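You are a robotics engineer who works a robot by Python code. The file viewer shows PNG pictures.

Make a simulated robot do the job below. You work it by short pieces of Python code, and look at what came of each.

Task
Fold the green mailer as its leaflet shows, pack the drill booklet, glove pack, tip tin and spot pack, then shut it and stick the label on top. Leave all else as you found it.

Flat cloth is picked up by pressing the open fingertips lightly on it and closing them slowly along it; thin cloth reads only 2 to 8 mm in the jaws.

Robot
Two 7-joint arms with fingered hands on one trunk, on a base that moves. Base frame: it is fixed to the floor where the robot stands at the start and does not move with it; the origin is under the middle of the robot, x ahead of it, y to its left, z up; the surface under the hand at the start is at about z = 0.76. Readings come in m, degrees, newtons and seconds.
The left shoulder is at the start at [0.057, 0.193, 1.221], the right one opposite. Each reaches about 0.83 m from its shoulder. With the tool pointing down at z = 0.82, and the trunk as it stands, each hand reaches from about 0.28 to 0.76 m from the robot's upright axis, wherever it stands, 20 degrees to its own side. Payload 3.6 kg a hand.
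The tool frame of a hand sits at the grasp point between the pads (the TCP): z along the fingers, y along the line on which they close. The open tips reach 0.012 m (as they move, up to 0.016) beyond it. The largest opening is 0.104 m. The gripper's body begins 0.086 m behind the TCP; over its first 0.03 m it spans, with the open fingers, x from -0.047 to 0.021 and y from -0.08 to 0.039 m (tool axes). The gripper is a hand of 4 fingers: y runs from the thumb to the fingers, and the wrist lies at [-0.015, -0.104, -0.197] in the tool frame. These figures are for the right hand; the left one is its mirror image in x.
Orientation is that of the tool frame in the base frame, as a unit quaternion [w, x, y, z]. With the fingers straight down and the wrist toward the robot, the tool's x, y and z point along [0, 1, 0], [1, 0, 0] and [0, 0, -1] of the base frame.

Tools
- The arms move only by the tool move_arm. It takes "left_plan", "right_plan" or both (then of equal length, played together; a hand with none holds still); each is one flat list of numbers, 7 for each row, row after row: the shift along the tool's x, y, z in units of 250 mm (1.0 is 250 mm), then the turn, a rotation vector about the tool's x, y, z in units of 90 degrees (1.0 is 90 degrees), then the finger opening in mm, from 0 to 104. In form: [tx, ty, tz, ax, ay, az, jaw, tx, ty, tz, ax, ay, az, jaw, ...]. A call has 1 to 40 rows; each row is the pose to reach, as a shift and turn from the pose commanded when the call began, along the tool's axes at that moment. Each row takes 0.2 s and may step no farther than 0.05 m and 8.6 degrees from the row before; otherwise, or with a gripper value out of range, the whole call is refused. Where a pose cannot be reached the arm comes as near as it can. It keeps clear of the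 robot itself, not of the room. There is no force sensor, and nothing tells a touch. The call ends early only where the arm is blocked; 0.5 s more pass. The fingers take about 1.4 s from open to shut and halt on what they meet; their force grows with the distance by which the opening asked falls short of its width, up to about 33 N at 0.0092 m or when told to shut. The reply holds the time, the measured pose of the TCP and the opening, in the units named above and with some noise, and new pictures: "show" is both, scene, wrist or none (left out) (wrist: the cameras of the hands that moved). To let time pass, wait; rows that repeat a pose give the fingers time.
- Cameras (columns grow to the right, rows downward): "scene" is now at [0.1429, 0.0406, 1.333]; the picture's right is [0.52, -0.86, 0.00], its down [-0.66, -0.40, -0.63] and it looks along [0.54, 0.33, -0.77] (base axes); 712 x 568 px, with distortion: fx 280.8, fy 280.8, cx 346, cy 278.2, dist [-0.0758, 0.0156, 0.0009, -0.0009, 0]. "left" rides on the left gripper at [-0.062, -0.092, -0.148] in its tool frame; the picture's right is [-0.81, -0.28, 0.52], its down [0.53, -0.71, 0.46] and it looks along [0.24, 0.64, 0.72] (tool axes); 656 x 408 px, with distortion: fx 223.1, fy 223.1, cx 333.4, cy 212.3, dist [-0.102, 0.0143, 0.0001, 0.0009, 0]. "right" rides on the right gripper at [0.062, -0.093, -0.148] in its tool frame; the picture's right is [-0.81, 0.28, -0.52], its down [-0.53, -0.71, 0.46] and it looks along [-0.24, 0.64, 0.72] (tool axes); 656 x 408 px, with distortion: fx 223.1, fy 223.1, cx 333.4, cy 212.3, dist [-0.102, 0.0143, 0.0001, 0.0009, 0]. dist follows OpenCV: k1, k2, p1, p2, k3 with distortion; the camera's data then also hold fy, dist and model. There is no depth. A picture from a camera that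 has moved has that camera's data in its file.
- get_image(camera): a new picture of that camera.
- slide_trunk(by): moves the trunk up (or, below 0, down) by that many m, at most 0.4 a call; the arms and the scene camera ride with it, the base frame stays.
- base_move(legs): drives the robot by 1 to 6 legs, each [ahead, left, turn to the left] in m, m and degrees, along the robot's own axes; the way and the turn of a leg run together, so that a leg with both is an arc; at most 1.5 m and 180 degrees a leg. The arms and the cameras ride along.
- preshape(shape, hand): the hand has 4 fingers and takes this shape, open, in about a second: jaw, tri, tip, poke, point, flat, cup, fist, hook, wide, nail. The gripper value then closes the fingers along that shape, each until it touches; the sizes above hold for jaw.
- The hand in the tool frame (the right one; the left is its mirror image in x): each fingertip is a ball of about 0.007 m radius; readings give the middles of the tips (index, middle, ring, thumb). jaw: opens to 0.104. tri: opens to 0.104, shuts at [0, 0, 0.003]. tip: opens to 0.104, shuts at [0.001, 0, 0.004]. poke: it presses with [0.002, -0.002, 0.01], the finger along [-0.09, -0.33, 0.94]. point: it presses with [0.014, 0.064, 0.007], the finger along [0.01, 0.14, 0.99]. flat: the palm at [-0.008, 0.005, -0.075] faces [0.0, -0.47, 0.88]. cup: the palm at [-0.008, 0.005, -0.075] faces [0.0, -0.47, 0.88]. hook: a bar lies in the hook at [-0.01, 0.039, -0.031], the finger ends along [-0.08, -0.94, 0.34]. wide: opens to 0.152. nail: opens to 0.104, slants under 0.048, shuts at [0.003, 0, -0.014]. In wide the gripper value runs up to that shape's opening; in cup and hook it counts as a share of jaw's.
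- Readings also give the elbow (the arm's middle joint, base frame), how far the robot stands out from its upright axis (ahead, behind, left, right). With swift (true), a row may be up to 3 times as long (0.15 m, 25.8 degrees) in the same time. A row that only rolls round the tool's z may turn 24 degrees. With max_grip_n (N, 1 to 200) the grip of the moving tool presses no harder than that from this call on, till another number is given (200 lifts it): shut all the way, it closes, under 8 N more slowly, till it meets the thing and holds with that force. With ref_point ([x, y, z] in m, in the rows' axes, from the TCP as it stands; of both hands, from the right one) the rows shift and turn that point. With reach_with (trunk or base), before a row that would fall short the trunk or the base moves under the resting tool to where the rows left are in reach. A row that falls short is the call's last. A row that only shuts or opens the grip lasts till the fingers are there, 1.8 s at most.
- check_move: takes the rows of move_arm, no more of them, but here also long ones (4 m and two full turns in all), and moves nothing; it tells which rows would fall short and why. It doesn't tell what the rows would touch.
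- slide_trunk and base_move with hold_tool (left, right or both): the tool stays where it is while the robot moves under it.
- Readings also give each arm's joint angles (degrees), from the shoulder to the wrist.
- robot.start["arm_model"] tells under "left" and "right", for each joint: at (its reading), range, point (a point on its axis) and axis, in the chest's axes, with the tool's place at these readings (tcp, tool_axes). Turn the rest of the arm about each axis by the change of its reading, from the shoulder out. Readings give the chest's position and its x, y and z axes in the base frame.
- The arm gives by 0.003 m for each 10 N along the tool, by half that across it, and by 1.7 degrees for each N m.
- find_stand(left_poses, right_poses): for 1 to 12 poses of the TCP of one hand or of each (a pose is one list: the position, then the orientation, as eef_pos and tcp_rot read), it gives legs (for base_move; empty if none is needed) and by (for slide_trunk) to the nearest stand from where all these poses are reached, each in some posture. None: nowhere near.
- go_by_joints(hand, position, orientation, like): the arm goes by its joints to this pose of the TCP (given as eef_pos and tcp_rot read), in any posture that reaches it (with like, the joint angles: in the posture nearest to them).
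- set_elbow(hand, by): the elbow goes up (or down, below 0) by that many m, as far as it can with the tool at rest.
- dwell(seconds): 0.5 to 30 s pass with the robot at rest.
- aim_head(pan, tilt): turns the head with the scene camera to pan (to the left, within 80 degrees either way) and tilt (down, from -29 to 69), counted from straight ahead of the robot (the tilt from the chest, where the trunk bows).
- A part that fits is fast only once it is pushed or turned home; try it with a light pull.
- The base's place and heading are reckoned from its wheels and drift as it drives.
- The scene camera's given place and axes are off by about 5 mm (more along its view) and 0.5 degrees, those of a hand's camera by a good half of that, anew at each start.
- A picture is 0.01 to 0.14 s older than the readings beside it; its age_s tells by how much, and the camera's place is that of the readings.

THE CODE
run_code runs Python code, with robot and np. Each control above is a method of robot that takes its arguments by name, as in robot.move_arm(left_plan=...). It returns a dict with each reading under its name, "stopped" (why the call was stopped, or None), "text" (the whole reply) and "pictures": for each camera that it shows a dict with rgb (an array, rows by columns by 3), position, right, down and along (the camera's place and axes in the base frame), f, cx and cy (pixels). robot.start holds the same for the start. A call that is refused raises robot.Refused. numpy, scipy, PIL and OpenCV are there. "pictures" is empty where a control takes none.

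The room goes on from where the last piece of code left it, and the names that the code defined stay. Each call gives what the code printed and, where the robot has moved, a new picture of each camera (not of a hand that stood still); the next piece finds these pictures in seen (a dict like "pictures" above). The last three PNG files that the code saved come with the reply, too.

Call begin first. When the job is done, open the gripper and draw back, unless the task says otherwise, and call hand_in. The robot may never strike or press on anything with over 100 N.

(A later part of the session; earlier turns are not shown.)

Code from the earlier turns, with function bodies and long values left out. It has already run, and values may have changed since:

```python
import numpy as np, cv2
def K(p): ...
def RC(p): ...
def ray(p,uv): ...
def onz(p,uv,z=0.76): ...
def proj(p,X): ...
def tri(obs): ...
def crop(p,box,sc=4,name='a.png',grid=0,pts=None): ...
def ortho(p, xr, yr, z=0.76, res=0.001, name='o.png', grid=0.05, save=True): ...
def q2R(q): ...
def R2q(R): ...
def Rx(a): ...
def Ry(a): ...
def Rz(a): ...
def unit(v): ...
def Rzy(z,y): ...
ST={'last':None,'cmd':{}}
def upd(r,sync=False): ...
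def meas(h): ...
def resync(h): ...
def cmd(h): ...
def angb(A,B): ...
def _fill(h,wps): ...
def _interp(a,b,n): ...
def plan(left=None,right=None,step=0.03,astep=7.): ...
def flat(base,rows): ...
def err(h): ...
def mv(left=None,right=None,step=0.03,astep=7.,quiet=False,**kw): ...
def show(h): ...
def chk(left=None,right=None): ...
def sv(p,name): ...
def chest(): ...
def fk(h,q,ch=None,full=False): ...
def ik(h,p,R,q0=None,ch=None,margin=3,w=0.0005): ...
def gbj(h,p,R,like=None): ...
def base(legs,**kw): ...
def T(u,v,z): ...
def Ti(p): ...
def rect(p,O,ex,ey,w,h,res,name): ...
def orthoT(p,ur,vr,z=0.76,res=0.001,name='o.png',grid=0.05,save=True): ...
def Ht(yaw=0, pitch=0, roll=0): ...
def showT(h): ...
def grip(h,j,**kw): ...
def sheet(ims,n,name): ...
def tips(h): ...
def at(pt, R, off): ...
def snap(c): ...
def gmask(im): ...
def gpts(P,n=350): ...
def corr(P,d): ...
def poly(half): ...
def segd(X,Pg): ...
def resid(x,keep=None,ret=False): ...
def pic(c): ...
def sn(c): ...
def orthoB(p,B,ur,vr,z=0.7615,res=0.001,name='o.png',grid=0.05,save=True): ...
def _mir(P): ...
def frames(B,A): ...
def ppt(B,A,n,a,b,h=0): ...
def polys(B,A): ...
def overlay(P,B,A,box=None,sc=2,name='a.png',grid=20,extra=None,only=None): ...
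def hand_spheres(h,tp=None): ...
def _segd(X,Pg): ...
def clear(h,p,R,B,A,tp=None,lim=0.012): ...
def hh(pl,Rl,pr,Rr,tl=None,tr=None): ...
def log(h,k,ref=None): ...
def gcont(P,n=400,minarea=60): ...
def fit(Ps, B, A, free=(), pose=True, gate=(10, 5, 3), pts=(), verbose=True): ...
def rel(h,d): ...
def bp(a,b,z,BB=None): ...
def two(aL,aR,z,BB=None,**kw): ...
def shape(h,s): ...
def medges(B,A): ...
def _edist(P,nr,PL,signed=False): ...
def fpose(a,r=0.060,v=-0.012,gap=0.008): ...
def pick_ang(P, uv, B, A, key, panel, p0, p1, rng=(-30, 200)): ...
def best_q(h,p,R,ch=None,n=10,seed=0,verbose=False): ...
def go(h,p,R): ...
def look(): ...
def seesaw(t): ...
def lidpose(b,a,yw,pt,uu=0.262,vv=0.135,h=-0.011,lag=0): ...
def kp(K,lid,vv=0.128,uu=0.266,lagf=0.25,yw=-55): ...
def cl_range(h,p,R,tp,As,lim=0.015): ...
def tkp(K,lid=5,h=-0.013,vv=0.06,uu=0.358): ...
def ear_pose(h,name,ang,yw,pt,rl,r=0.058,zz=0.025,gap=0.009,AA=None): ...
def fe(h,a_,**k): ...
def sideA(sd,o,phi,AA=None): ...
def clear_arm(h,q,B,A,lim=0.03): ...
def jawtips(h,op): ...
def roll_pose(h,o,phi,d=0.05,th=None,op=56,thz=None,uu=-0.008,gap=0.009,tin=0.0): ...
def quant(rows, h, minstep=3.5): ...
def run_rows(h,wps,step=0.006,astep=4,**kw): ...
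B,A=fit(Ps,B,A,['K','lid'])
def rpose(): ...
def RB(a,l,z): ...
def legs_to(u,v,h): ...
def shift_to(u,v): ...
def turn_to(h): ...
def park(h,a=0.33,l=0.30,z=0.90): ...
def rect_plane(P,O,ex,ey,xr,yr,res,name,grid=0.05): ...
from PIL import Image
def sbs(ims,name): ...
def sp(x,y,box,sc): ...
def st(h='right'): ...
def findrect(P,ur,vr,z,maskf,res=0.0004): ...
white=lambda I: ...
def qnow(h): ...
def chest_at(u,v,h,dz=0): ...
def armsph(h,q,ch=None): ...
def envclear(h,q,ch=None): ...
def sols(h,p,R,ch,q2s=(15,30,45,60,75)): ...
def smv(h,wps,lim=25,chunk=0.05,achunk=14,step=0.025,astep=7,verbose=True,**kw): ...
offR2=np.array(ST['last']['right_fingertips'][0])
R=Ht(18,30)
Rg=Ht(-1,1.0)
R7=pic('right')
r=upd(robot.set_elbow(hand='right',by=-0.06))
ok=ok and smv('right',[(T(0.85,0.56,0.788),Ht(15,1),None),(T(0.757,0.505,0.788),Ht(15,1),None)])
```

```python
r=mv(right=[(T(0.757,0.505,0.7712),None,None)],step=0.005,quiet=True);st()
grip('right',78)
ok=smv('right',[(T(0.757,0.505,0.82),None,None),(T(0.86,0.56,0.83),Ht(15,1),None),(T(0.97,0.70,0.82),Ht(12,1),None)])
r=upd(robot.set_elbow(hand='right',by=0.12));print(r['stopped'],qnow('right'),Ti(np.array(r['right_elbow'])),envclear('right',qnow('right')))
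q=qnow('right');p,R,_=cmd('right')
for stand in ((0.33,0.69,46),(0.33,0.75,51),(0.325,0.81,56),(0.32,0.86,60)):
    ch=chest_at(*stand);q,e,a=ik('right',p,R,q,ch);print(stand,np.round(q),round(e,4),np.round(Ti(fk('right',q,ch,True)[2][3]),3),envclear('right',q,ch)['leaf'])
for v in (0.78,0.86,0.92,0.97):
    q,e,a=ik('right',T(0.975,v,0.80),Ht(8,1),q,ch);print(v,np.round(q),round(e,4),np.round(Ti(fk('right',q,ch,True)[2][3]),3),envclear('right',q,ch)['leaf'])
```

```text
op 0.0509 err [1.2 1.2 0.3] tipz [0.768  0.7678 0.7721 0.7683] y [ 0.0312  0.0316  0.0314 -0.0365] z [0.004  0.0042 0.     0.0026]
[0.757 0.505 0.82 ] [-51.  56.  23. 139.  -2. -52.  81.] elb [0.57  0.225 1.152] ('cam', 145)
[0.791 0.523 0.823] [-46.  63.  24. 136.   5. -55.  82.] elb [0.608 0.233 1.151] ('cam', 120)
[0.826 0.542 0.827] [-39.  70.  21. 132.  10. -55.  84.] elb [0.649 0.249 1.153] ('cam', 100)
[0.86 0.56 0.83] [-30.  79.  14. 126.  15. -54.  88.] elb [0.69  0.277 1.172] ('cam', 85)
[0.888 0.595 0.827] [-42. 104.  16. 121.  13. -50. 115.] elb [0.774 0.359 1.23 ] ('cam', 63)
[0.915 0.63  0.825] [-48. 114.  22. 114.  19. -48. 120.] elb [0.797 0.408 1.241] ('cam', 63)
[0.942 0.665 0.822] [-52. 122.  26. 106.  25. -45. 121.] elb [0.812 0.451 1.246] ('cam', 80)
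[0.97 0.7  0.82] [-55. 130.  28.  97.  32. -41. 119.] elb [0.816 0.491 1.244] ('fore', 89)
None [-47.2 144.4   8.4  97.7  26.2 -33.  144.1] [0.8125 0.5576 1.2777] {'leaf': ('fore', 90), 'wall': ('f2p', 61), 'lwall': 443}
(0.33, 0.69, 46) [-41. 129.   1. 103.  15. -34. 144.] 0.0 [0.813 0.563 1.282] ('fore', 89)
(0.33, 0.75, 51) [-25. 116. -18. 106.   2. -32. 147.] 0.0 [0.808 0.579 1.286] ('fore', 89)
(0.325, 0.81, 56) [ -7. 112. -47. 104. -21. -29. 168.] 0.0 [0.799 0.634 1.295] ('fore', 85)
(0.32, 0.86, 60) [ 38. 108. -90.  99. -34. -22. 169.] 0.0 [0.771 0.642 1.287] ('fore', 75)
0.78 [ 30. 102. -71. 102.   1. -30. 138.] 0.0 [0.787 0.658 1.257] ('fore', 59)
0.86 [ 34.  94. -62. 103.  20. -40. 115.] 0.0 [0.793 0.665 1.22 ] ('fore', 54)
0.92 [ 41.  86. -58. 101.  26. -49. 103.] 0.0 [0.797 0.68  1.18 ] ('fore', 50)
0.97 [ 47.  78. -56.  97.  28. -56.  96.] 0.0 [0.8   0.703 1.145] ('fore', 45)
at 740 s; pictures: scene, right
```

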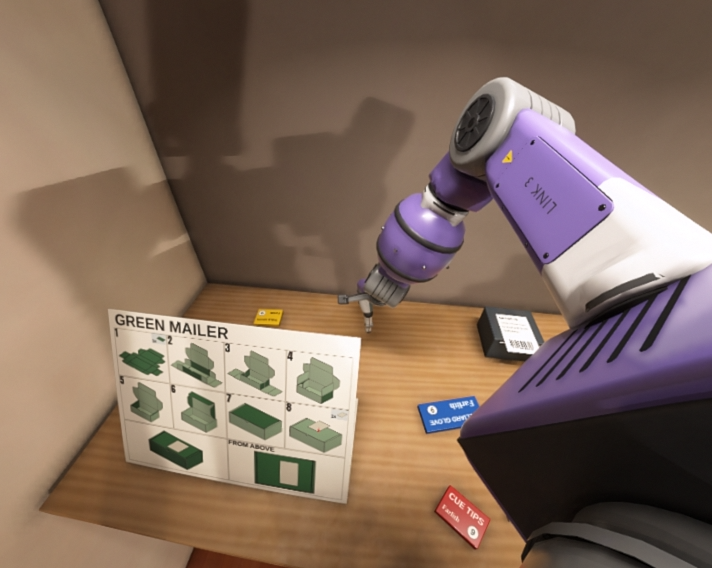

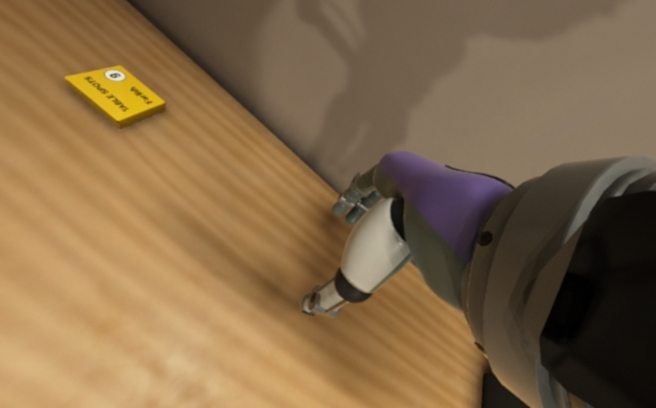

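```python
r=upd(robot.set_elbow(hand='right',by=-0.06));print(r['stopped'],qnow('right'),Ti(np.array(r['right_elbow'])),envclear('right',qnow('right')))
upd(robot.aim_head(pan=-20,tilt=40))
def step_base(u,v,h,hand='right'):
    d,dh=legs_to(u,v,h)
    r=upd(robot.base_move(legs=[[d[0],d[1],0]],hold_tool=hand),True)
    if not r['stopped'] and abs(h-rpose()[2])>0.7: r=upd(robot.base_move(legs=[[0,0,float(h-rpose()[2])]],hold_tool=hand),True)
    c=envclear(hand,qnow(hand))
    print(r['stopped'],rpose(),np.round(qnow(hand)),np.round(Ti(np.array(r[hand+'_elbow'])),3),np.round(Ti(meas(hand)[0]),3),c['leaf'],'L',envclear('left',qnow('left'))['lwall'])
    return not r['stopped'] and c['leaf'][1]>35
ok=step_base(0.33,0.70,47)
ok=ok and smv('right',[(T(0.985,0.76,0.82),Ht(12,1),None)],lim=35)
ok=ok and step_base(0.325,0.77,53)
ok=ok and smv('right',[(T(0.985,0.82,0.82),Ht(12,1),None)],lim=35)
```

```text
None [-61.9 123.3  41.5  97.3  32.8 -45.8 109.4] [0.8123 0.4642 1.2163] {'leaf': ('fore', 90), 'wall': ('f2p', 62), 'lwall': 444}
None [ 0.3282  0.698  46.9   ] [-56. 102.  36. 103.  26. -42. 104.] [0.787 0.463 1.215] [0.97  0.696 0.82 ] ('fore', 90) L 197
[0.977 0.728 0.82 ] [-53. 112.  30. 100.  28. -41. 111.] elb [0.803 0.506 1.225] ('fore', 89)
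[0.985 0.76  0.82 ] [-56. 118.  32.  96.  31. -41. 112.] elb [0.812 0.542 1.229] ('fore', 82)
None [ 0.3225  0.7672 52.6   ] [-43.  91.  25. 102.  26. -40.  96.] [0.775 0.526 1.207] [0.983 0.756 0.818] ('fore', 70) L 147
[0.984 0.788 0.819] [-46.  99.  24. 101.  27. -40. 105.] elb [0.796 0.566 1.218] ('fore', 69)
[0.985 0.82  0.82 ] [-49. 107.  26. 100.  30. -41. 110.] elb [0.81  0.602 1.227] ('fore', 75)
at 753 s; pictures: scene, right, left
```

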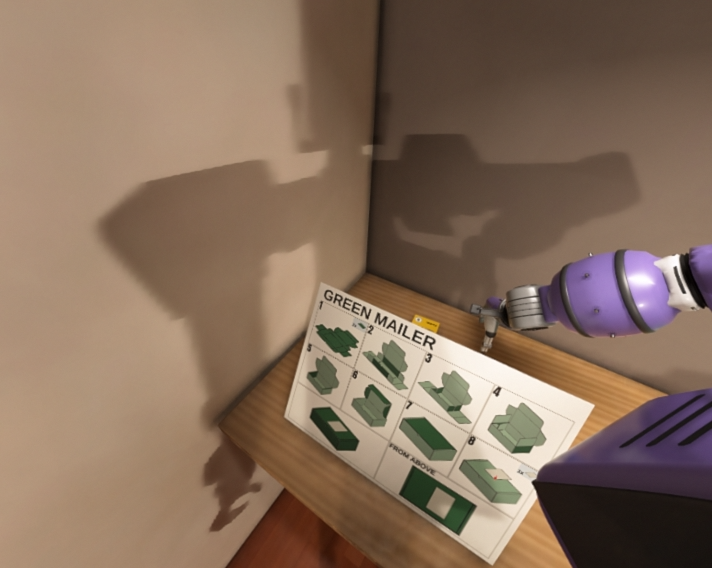

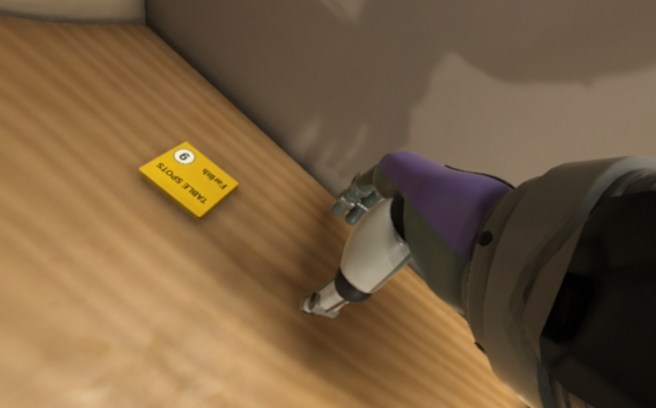

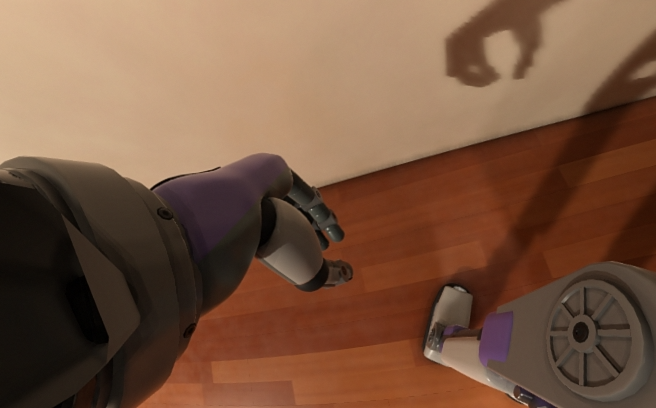

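```python
ok=step_base(0.325,0.82,55)
R8=pic('right')
yellow=lambda I:(I[...,2]<0.28*I[...,0])&(I[...,1]>0.72*I[...,0])&(I[...,0]>90)
ye=findrect(R8,(0.92,1.04),(0.90,1.04),0.768,yellow);print(ye)
orthoT(R8,(0.90,1.10),(0.88,1.08),0.768,0.0002,'c.png',grid=0.02)
ok=ok and smv('right',[(T(0.982,0.90,0.815),Ht(8,1),None),(T(0.979,0.965,0.805),Ht(5,1),None)],lim=35,chunk=0.04)
R9=pic('right')
sbs([orthoT(R8,(0.92,1.04),(0.90,1.04),0.768,0.0002,'c.png',grid=0.02),orthoT(R9,(0.92,1.04),(0.90,1.04),0.768,0.0002,'c.png',grid=0.02)],'c.png')
```

```text
None [ 0.326   0.8175 55.1   ] [-40.  86.  24. 103.  28. -42.  92.] [0.777 0.582 1.195] [0.985 0.821 0.82 ] ('fore', 57) L 103
[0.9765 0.9632 5.2537 0.0585 0.0724]
[0.983 0.861 0.817] [-44. 100.  21. 102.  27. -43. 110.] elb [0.809 0.64  1.222] ('fore', 69)
[0.982 0.9   0.815] [-50. 110.  24. 100.  30. -45. 118.] elb [0.823 0.686 1.231] ('fore', 73)
[0.98  0.932 0.81 ] [-54. 117.  28.  97.  34. -46. 122.] elb [0.83  0.728 1.23 ] ('fore', 72)
[0.979 0.965 0.805] [-57. 124.  29.  93.  39. -46. 125.] elb [0.832 0.766 1.23 ] ('fore', 70)
at 759 s; pictures: scene, right, left, c.png
```

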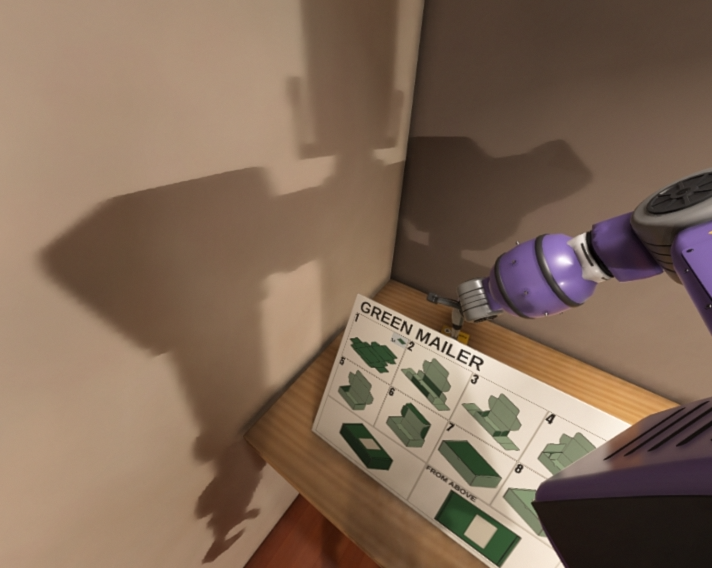

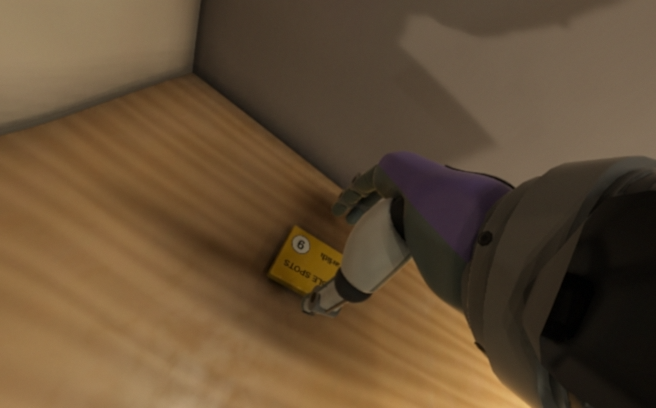

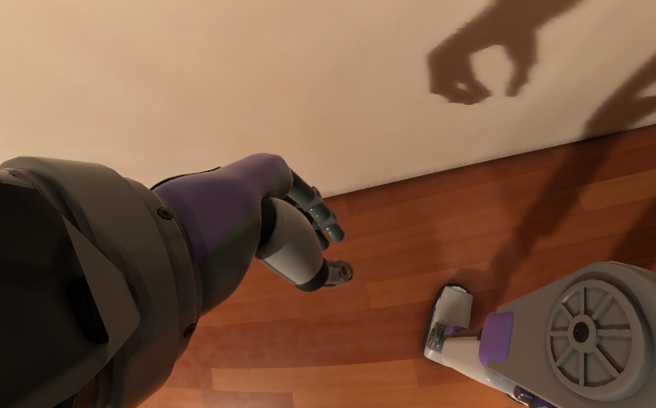

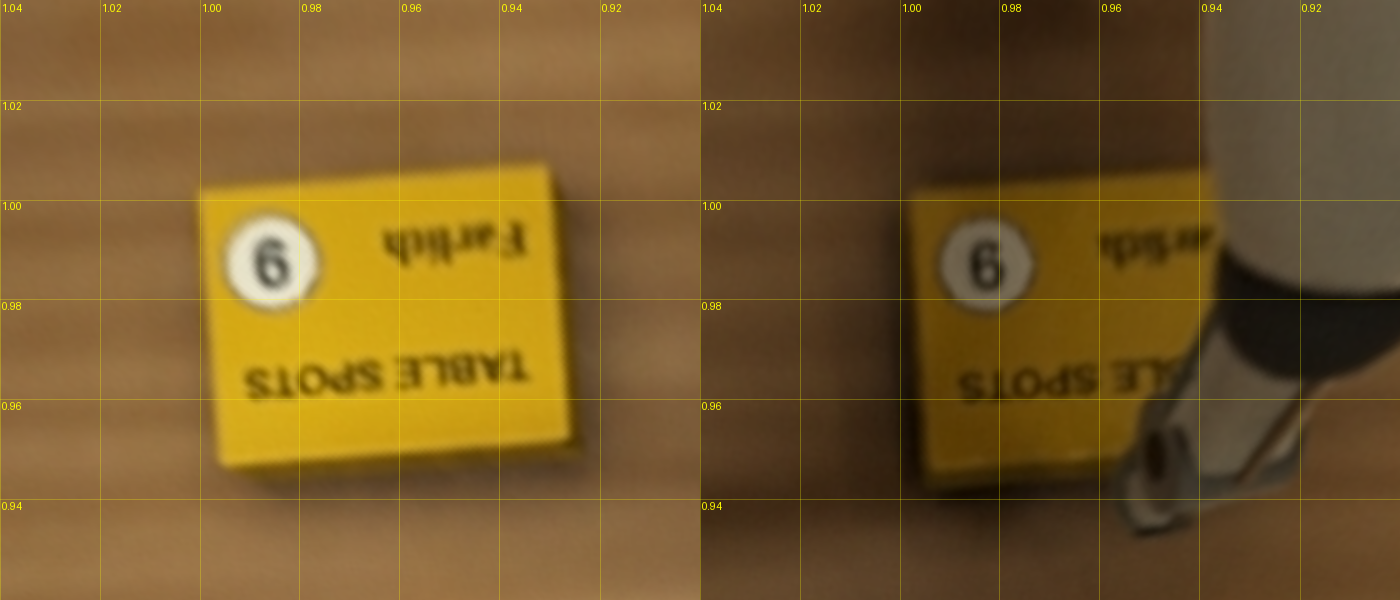

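```python
Rg=Ht(4.3,1.0)
grip('right',70)
ok=smv('right',[(T(0.9765,0.965,0.776),Rg,None)],step=0.007);st()
r=mv(right=[(T(0.9765,0.965,0.7710),Rg,None)],step=0.003,quiet=True);st()
grip('right',0,max_grip_n=10);st()
r=mv(right=[(T(0.9765,0.965,0.788),Rg,None)],step=0.008,quiet=True);st()
upd(robot.dwell(seconds=2));st()
R7=pic('right');crop(R7,(220,150,420,350),4,'b.png',grid=10)
```

```text
[0.976 0.965 0.776] [-62. 128.  27.  89.  37. -44. 131.] elb [0.83  0.787 1.214] ('fore', 60)
op 0.0708 err [ 0.5 -0.5  1.2] tipz [0.7737 0.7738 0.7781 0.7732] y [ 0.0421  0.0422  0.0416 -0.0431] z [ 0.0041  0.004  -0.0003  0.0034]
op 0.0708 err [ 0.3 -1.6  1.6] tipz [0.7691 0.7692 0.7735 0.7686] y [ 0.0421  0.0422  0.0416 -0.0431] z [ 0.0041  0.004  -0.0003  0.0034]
op 0.0487 err [-1.2 -0.5  0.3] tipz [0.7679 0.7675 0.7717 0.768 ] y [ 0.029   0.029   0.0287 -0.0347] z [0.0038 0.0042 0.     0.0028]
op 0.0483 err [-1.4 -1.   2.5] tipz [0.7872 0.7868 0.7909 0.7871] y [ 0.029   0.029   0.0287 -0.0347] z [0.0038 0.0042 0.     0.0028]
op 0.0484 err [-1.3 -0.7  2.5] tipz [0.7872 0.7868 0.791  0.7871] y [ 0.029   0.029   0.0287 -0.0359] z [0.0038 0.0042 0.     0.0028]
at 767 s; pictures: scene, right, b.png
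```

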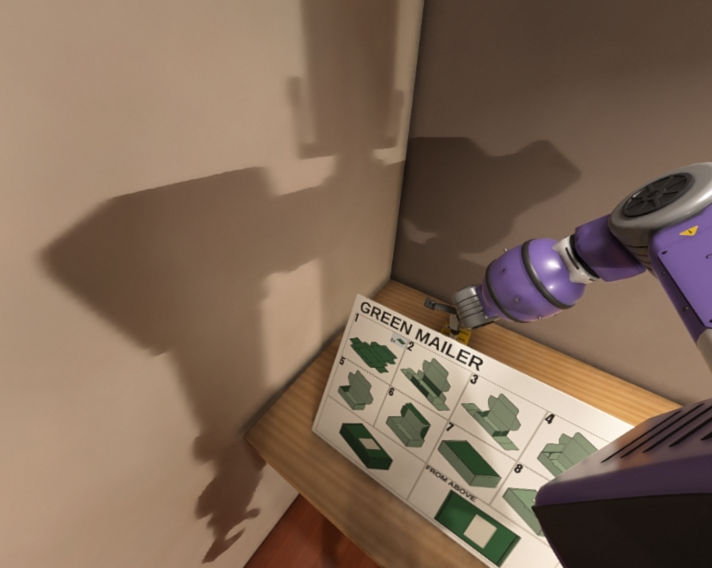

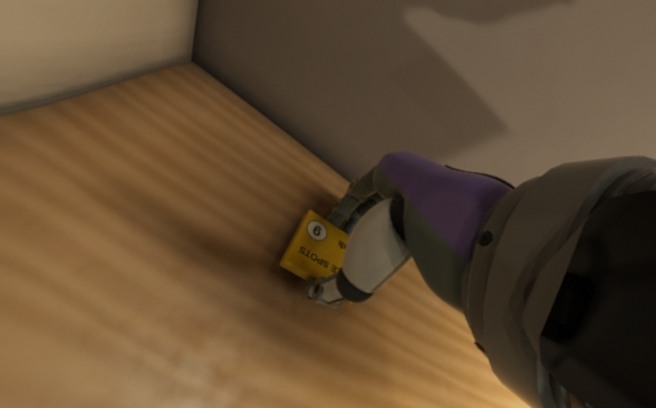

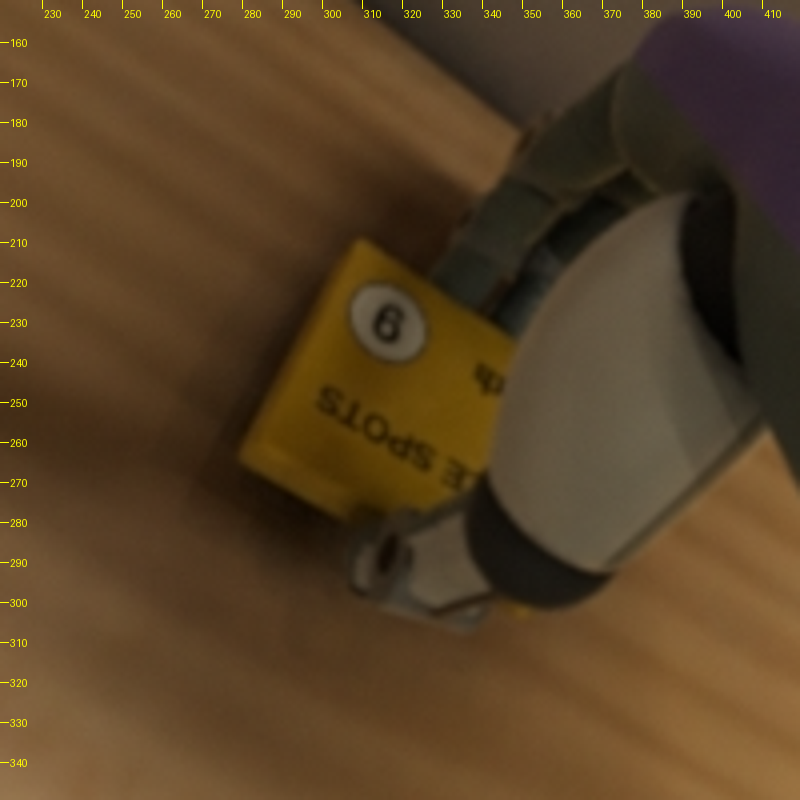

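```python
Rc=Ht(10,1)
ok=smv('right',[(T(0.985,0.93,0.795),Rc,None),(T(0.985,0.85,0.795),Rc,None)],lim=32,chunk=0.04);st()
ok=ok and step_base(0.322,0.76,52)
ok=ok and smv('right',[(T(0.985,0.76,0.795),Rc,None)],lim=32)
ok=ok and step_base(0.32,0.69,45)
ok=ok and smv('right',[(T(0.975,0.66,0.795),Rc,None)],lim=32)
ok=ok and step_base(0.30,0.62,30);st()
```

```text
[0.985 0.93  0.795] [-55. 120.  22.  94.  30. -40. 127.] elb [0.83  0.742 1.23 ] ('fore', 72)
[0.985 0.89  0.795] [-52. 112.  20.  97.  25. -40. 125.] elb [0.826 0.703 1.231] ('fore', 71)
[0.985 0.85  0.795] [-47. 105.  16.  99.  21. -39. 121.] elb [0.816 0.656 1.226] ('fore', 67)
op 0.0484 err [ 0.4  0.3 -0.1] tipz [0.7916 0.7912 0.7954 0.7915] y [ 0.029   0.029   0.0287 -0.0359] z [0.0038 0.0042 0.     0.0028]
None [ 0.3243  0.7613 52.    ] [-56. 122.  23.  93.  30. -39. 126.] [0.821 0.669 1.233] [0.985 0.851 0.796] ('fore', 70) L 149
[0.985 0.805 0.795] [-52. 113.  20.  96.  24. -38. 124.] elb [0.816 0.62  1.232] ('fore', 67)
[0.985 0.76  0.795] [-48. 105.  16.  98.  20. -36. 120.] elb [0.804 0.576 1.226] ('fore', 66)
None [ 0.3174  0.6926 45.2   ] [-59. 130.  26.  89.  33. -36. 122.] [0.809 0.583 1.228] [0.984 0.769 0.797] ('fore', 68) L 195
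[0.981 0.733 0.796] [-57. 123.  25.  92.  27. -36. 122.] elb [0.806 0.548 1.23 ] ('fore', 76)
[0.978 0.696 0.796] [-55. 117.  24.  95.  23. -36. 121.] elb [0.798 0.515 1.23 ] ('fore', 90)
[0.975 0.66  0.795] [-53. 111.  22.  96.  19. -34. 120.] elb [0.787 0.48  1.228] ('fore', 109)
None [ 0.303   0.6203 30.9   ] [-64. 147.  31.  77.  42. -30. 113.] [0.763 0.485 1.215] [0.975 0.668 0.794] ('fore', 98) L 229
op 0.0475 err [0. 0. 0.] tipz [0.7903 0.7902 0.7941 0.7906] y [ 0.029   0.0285  0.0287 -0.0356] z [0.0038 0.0039 0.     0.0026]
at 786 s; pictures: scene, right, left
```

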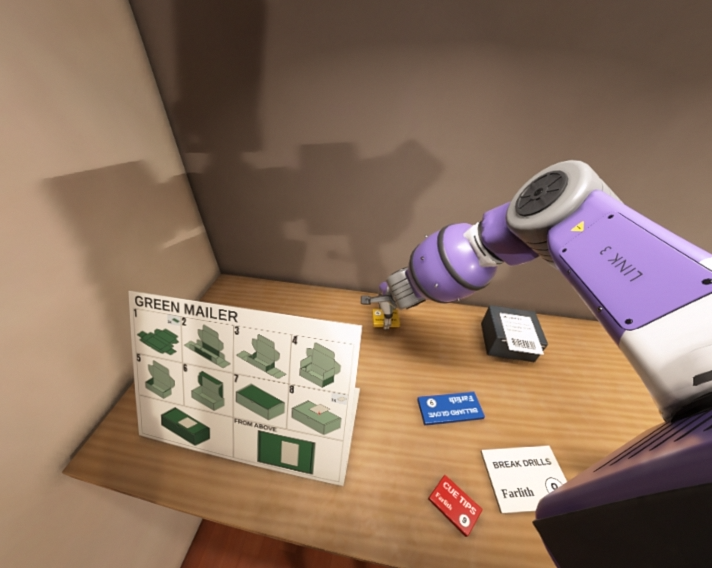

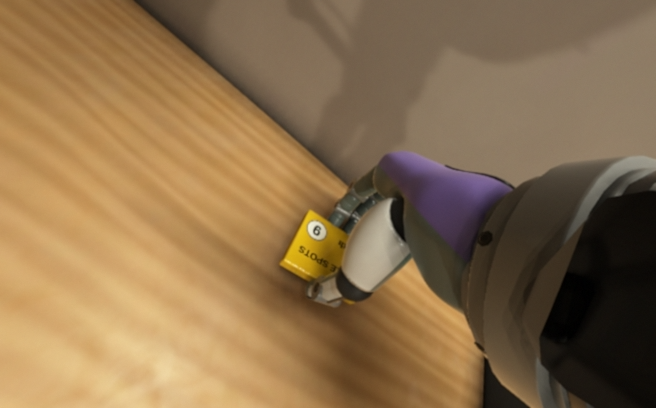

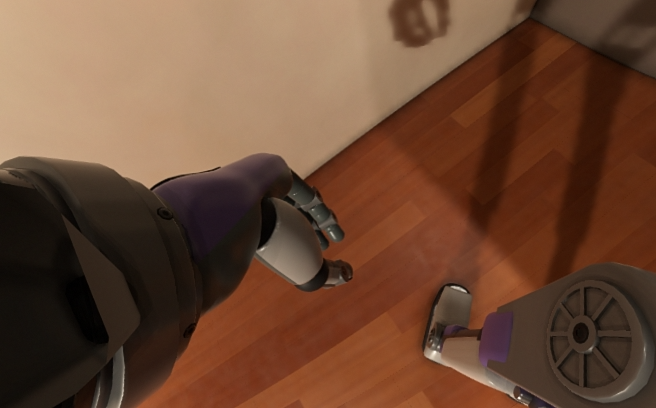

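```python
ok=smv('right',[(T(0.955,0.62,0.795),Ht(18,1),None)],lim=32)
for by in (-0.12,-0.10):
    r=upd(robot.set_elbow(hand='right',by=by));print(r['stopped'],qnow('right'),Ti(np.array(r['right_elbow'])),envclear('right',qnow('right')),clear_arm('right',qnow('right'),B,A,0.1))
st()
ok=ok and smv('right',[(T(0.86,0.595,0.797),Ht(25,1),None),(T(0.667,0.605,0.797),Ht(25,1),None)],lim=30);st()
```

```text
[0.965 0.644 0.794] [-62. 141.  31.  82.  34. -29. 114.] elb [0.76  0.456 1.22 ] ('cam', 108)
[0.955 0.62  0.795] [-62. 136.  31.  87.  27. -28. 113.] elb [0.755 0.426 1.217] ('cam', 104)
None [-65.2 132.   39.   86.9  29.7 -30.4 104.3] [0.7554 0.4117 1.2074] {'leaf': ('cam', 105), 'wall': ('f2p', 83), 'lwall': 535} {}
None [-65.2 132.   39.   86.8  29.6 -30.4 104.4] [0.7554 0.4117 1.2074] {'leaf': ('cam', 106), 'wall': ('f2p', 82), 'lwall': 536} {}
op 0.0475 err [-0.6 -0.5  0.1] tipz [0.7918 0.7917 0.7956 0.7919] y [ 0.029   0.0285  0.0287 -0.0356] z [0.0038 0.0039 0.     0.0026]
[0.907 0.607 0.796] [-62. 127.  34.  99.  18. -35. 112.] elb [0.746 0.384 1.217] ('cam', 78)
[0.86  0.595 0.797] [-58. 125.  27. 109.   8. -39. 118.] elb [0.74  0.369 1.227] ('cam', 71)
[0.812 0.598 0.797] [-58. 124.  26. 118.   4. -47. 122.] elb [0.739 0.366 1.224] ('cam', 69)
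[0.764 0.6   0.797] [-61. 127.  24. 126.  -0. -57. 128.] elb [0.747 0.38  1.221] ('cam', 73)
[0.715 0.602 0.797] [-64. 131.  22. 132.  -3. -67. 133.] elb [0.751 0.401 1.21 ] ('f0p', 72)
HALT before [0.667 0.605 0.797] 0.0065 {'leaf': ('f0p', 71), 'wall': ('upper', 274), 'lwall': 567} {} [-63. 144.  15. 138.  -3. -75. 148.]
op 0.0472 err [ 1.9 -1.8  0. ] tipz [0.7937 0.7937 0.7974 0.7937] y [ 0.029   0.0285  0.0285 -0.0356] z [0.0038 0.0039 0.0002 0.0026]
at 793 s; pictures: scene, right
```

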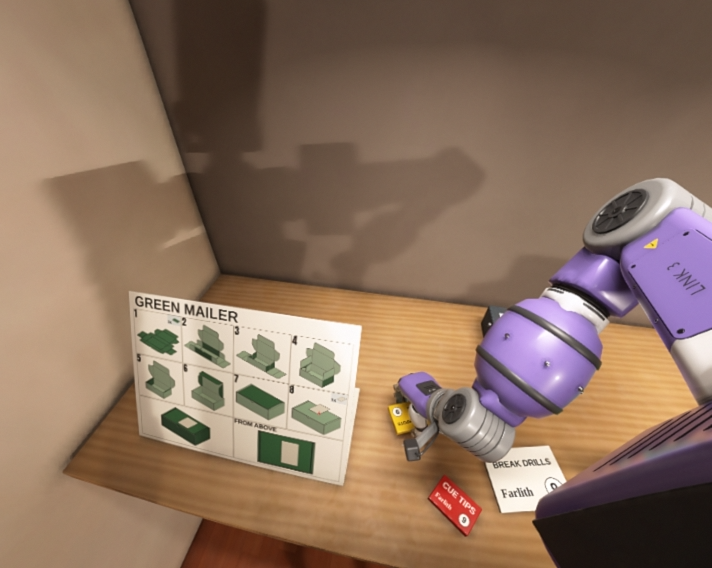

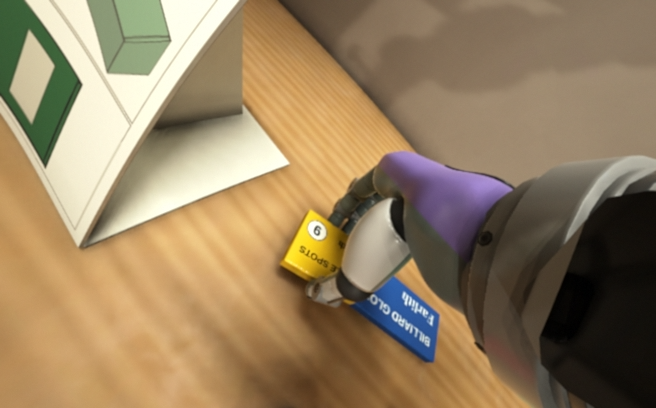

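```python
c=rpose();shift_to(c[0]-0.052,c[1]);p,R,_=cmd('right');print(Ti(p))
pt=Ti(p)
r=mv(right=[(T(pt[0],pt[1],0.776),Ht(25,1),None)],step=0.007,quiet=True);st()
r=mv(right=[(T(pt[0],pt[1],0.7712),Ht(25,1),None)],step=0.003,quiet=True);st()
if not r.get('bad'):
    grip('right',72);st()
    r=mv(right=[(T(pt[0],pt[1],0.80),Ht(25,1),None)],step=0.015);print(qnow('right'))
```

```text
None [0.02, 0.6658, 50.8] [0.409, 0.26, 0.377, 0.498]
robot T [ 0.2476  0.6184 30.7   ]
[0.6662 0.6015 0.7984]
op 0.047 err [-0.7 -1.2 -1.7] tipz [0.771  0.7709 0.7747 0.7702] y [ 0.029   0.0285  0.0285 -0.0363] z [0.0038 0.0039 0.0002 0.0035]
op 0.047 err [ 0.3 -0.9  0.7] tipz [0.7686 0.7685 0.7734 0.7683] y [ 0.029   0.0285  0.0291 -0.0365] z [ 0.0038  0.0039 -0.001   0.003 ]
op 0.0758 err [-0.4 -0.8  0.6] tipz [0.7688 0.7681 0.7726 0.7686] y [ 0.043   0.0419  0.0446 -0.0486] z [0.0038 0.0045 0.0001 0.0023]
right p [0.42   0.7926 0.8001] err mm [ 1.1 -1.2  0.1] 0.2deg open 0.0709 J [-61.4, 133.8, 19.2, 132.7, -2.6, -67.1, 136.6] t 799.1
[-61.4 133.8  19.2 132.7  -2.6 -67.1 136.6]
at 799 s; pictures: scene, right, left
```

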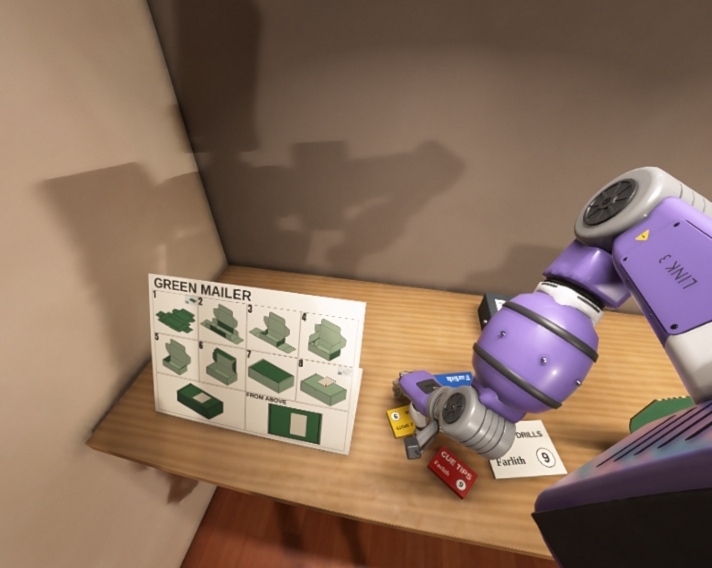

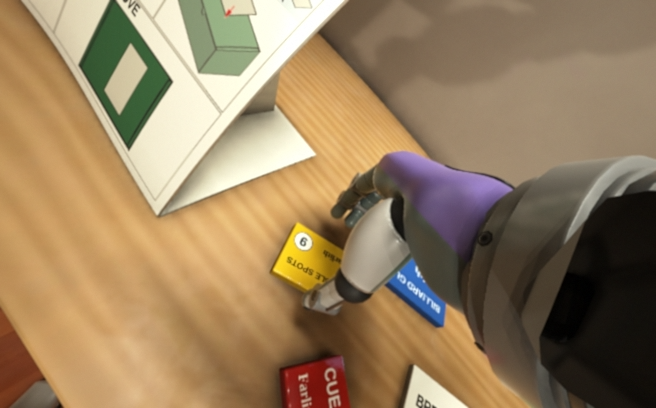

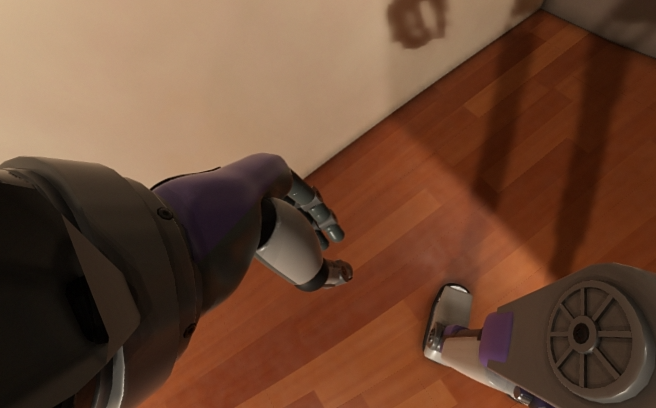

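```python
r=mv(right=[(T(pt[0],pt[1],0.815),Ht(25,1),None)],step=0.015)
upd(robot.aim_head(pan=80,tilt=25));Sa=pic('scene')
upd(robot.aim_head(pan=-80,tilt=25));Sb=pic('scene')
sbs([Image.fromarray(Sa['rgb']),Image.fromarray(Sb['rgb'])],'a.png')
upd(robot.aim_head(pan=0,tilt=45))
Image.fromarray(robot.start['pictures']['scene']['rgb']).save('b.png')
```

```text
right p [0.4191 0.7929 0.8142] err mm [ 0.2 -0.9 -0.8] 0.2deg open 0.071 J [-58.5, 132.7, 18.5, 135.2, -1.2, -67.3, 135.1] t 799.7
at 807 s; pictures: scene, right, a.png, b.png
```

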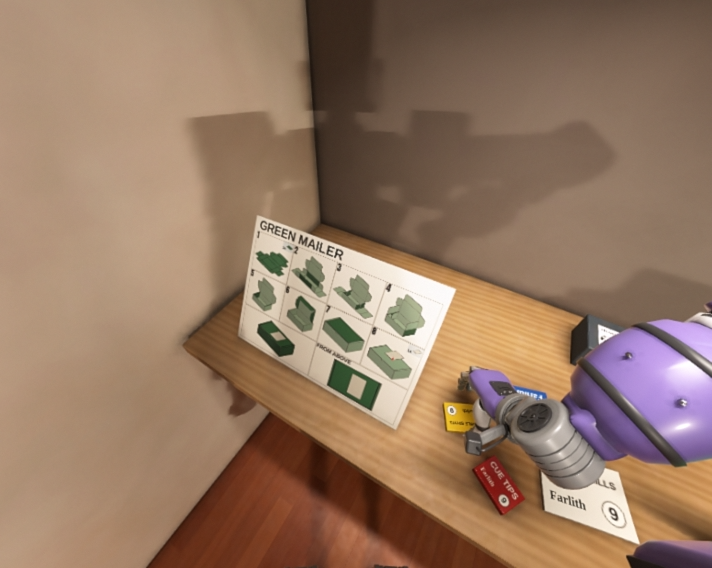

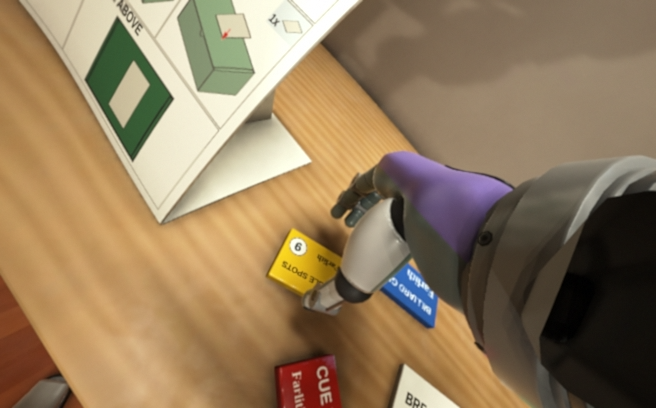

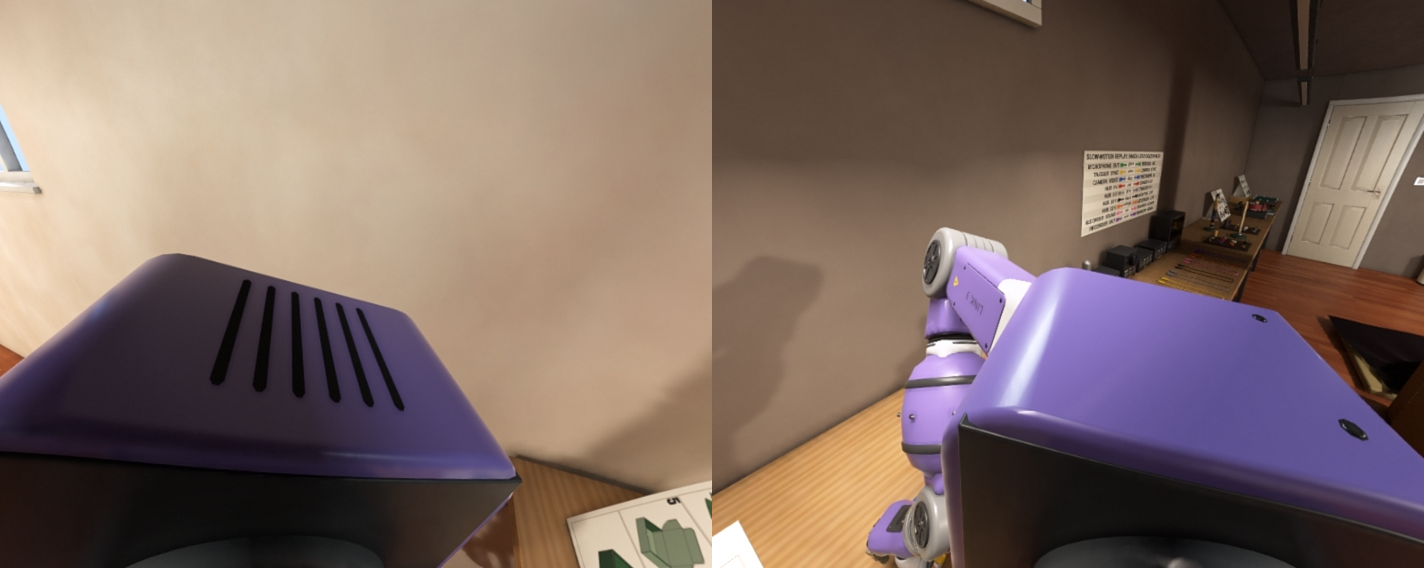

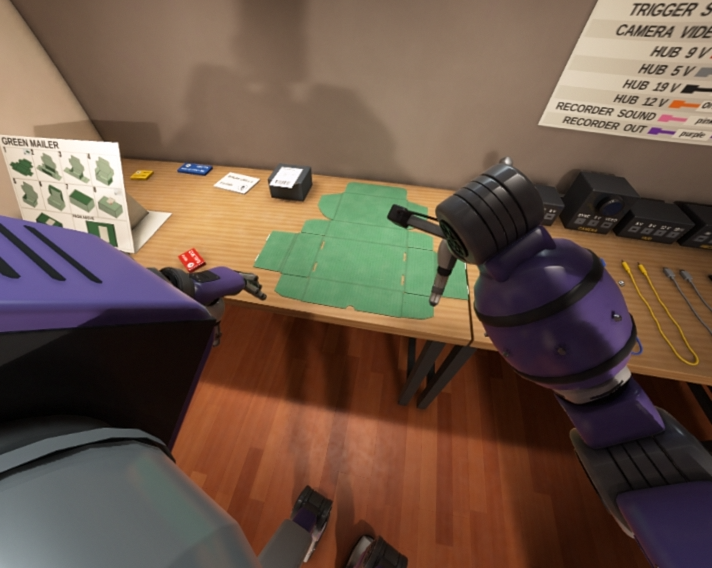

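```python
for uv in ((618,316),(660,385),(700,400)):
    print(uv,Ti(onz(Sb,uv,0.0)),Ti(onz(Sb,uv,0.8)))
shift_to(0.03,0.58)
L3=pic('left')
print(Ti(np.array(ST['last']['right_elbow'])),Ti(meas('right')[0]))
```

```text
(618, 316) [-0.2047 -2.7283  0.    ] [ 0.1326 -0.8008  0.8   ]
(660, 385) [-0.3967 -1.7633  0.    ] [ 0.0522 -0.3967  0.8   ]
(700, 400) [-0.5797 -1.7545  0.    ] [-0.0244 -0.393   0.8   ]
None [-0.1651, 0.5569, 50.7] [0.416, 0.26, 0.378, 0.492]
robot T [ 0.0363  0.5797 30.6   ]
[0.4817 0.3664 1.2293] [0.4472 0.5603 0.8143]
at 809 s; pictures: scene, right, left
```

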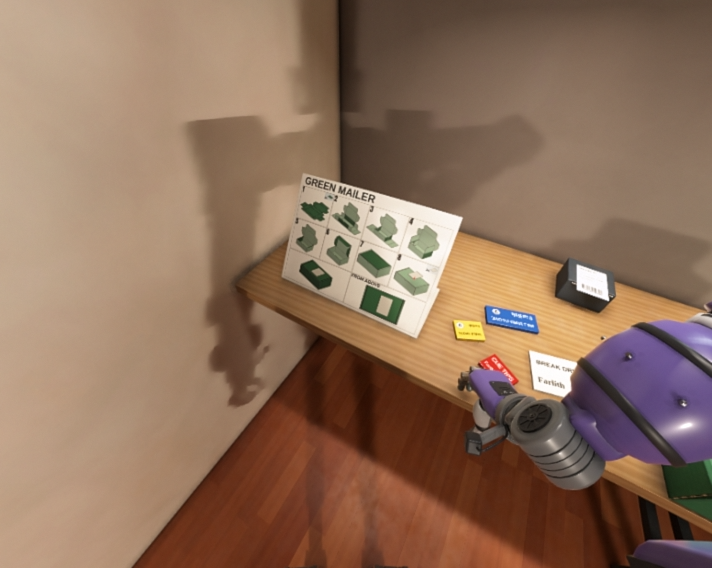

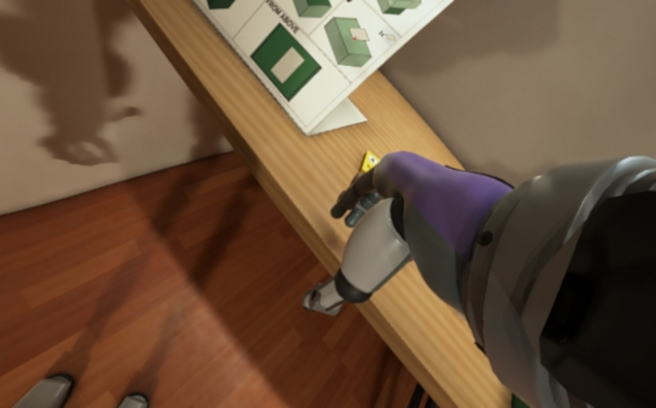

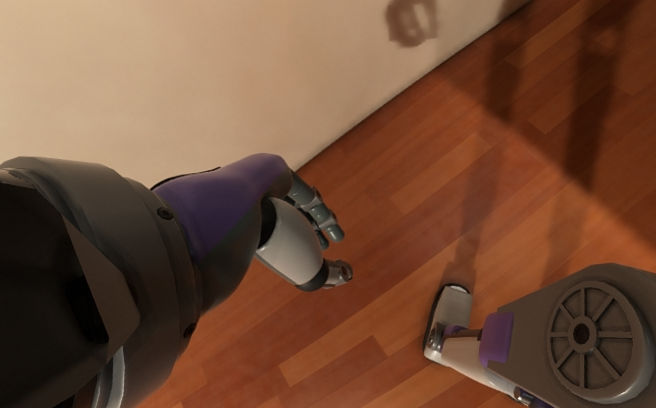

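```python
turn_to(0)
print(Ti(np.array(ST['last']['right_elbow'])),Ti(meas('right')[0]))
r=go('right',RB(0.31,-0.26,0.93),Ht(5,45))
print(Ti(np.array(ST['last']['right_elbow'])),Ti(meas('right')[0]))
r=go('left',RB(0.29,0.28,0.90),Ht(-5,45))
print(Ti(np.array(ST['last']['left_elbow'])),Ti(meas('left')[0]))
upd(robot.aim_head(pan=-80,tilt=10));Sb=pic('scene');crop(Sb,(356,100,712,500),3,'a.png',grid=50)
upd(robot.aim_head(pan=-20,tilt=40))
```

```text
None [-0.1701, 0.5572, 20.8] [0.416, 0.26, 0.378, 0.492]
robot T [0.0317 0.5817 0.7   ]
[0.3165 0.1709 1.2284] [0.3807 0.3564 0.8149]
no IK right
[0.3165 0.1709 1.2284] [0.3807 0.3564 0.8149]
left p [0.0013 0.9206 0.9002] err mm [-0.3 -1.3  0.2] 0.1deg open 0.0196 J [-41.4, 21.9, 18.1, 134.1, 11.1, 9.8, 15.5] t 813.9
[-0.1618  0.8945  1.0737] [0.3176 0.8641 0.9002]
at 818 s; pictures: scene, right, left, a.png
```

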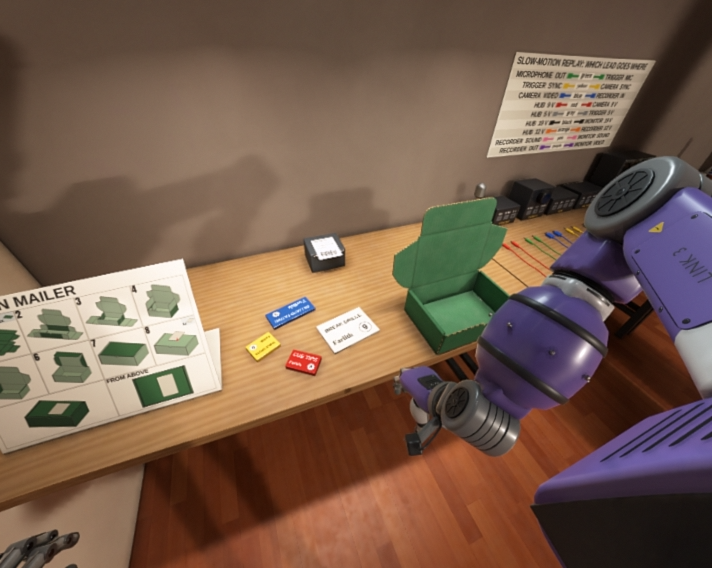

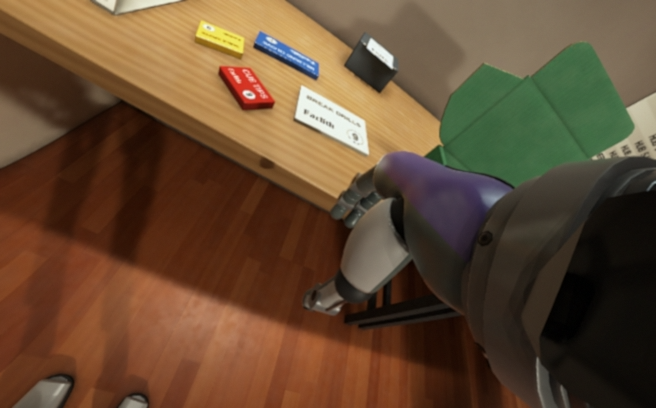

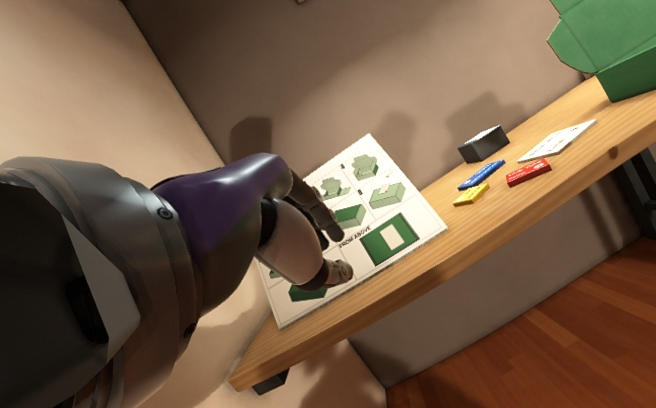

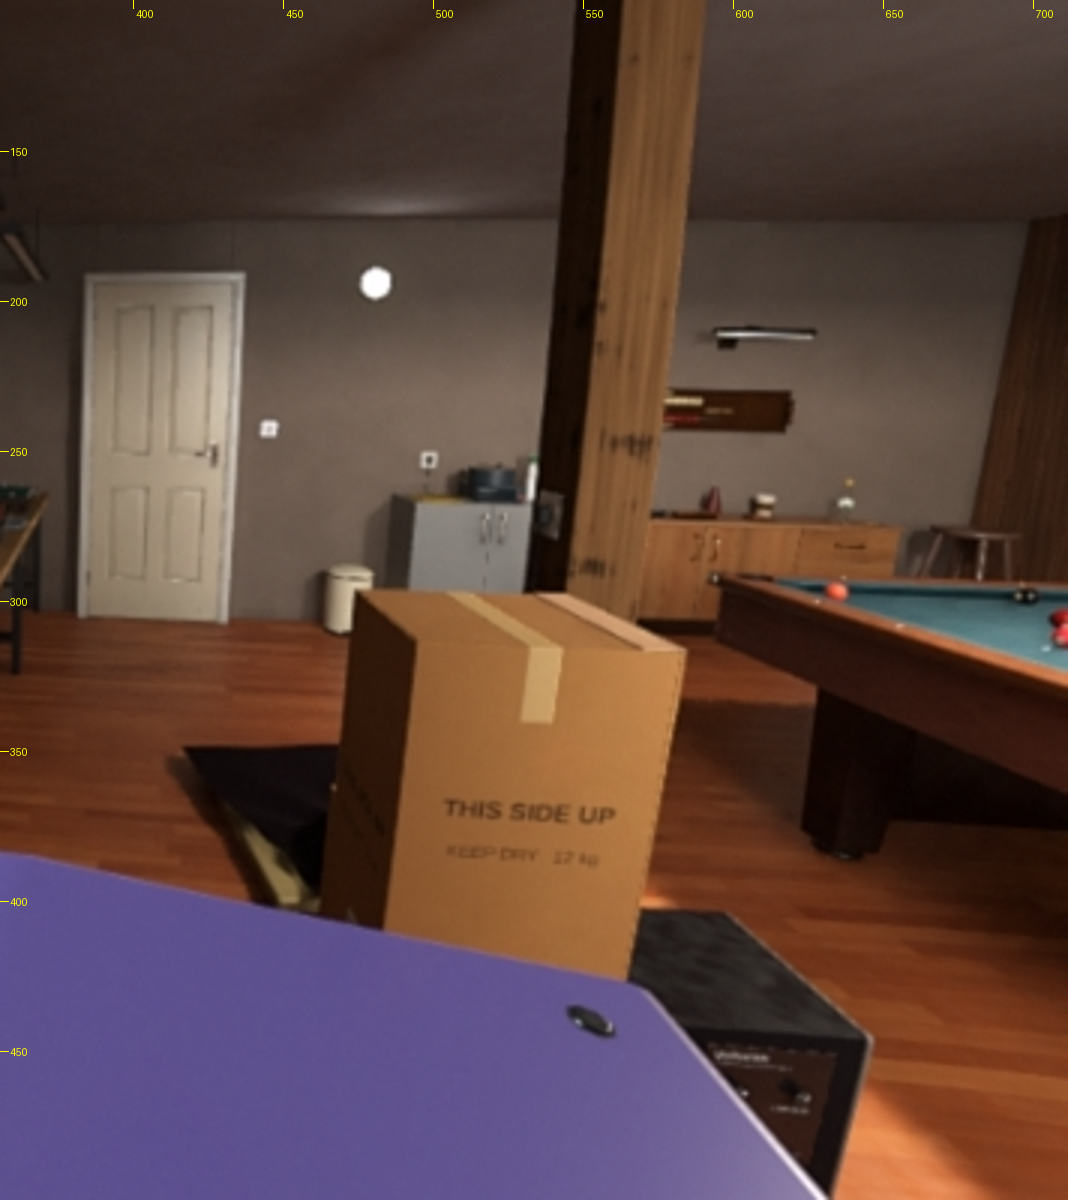

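```python
for nm,uv in (('dark corner',(417,348)),('carton FL',(494,313)),('carton FR',(584,316)),('amp FR',(646,445)),('amp BR',(597,403))):
    print(nm,[np.round(Ti(onz(Sb,uv,z))[:2],2) for z in (0,0.3,0.5,0.8,1.0)])
r=go('right',RB(0.36,-0.26,0.88),Ht(5,40))
print(Ti(np.array(ST['last']['right_elbow'])),Ti(meas('right')[0]))
```

```text
dark corner [array([-0.12, -2.76]), array([-0.07, -2.06]), array([-0.03, -1.6 ]), array([ 0.02, -0.9 ]), array([ 0.05, -0.44])]
carton FL [array([-1.52, -4.46]), array([-1.17, -3.4 ]), array([-0.93, -2.69]), array([-0.58, -1.63]), array([-0.35, -0.93])]
carton FR [array([-3.03, -4.52]), array([-2.35, -3.45]), array([-1.9 , -2.73]), array([-1.23, -1.66]), array([-0.78, -0.95])]
amp FR [array([-1.58, -1.37]), array([-1.22, -0.98]), array([-0.97, -0.71]), array([-0.61, -0.31]), array([-0.36, -0.04])]
amp BR [array([-1.57, -1.85]), array([-1.21, -1.35]), array([-0.96, -1.01]), array([-0.6 , -0.51]), array([-0.36, -0.18])]
right p [0.2596 0.4413 0.8803] err mm [ 0.8 -0.7  0.3] 0.3deg open 0.071 J [-24.4, 25.3, 9.6, 132.7, -9.8, -10.4, 34.9] t 821.2
[-0.0934  0.249   1.0149] [0.3954 0.3252 0.8803]
at 821 s; pictures: scene, right
```

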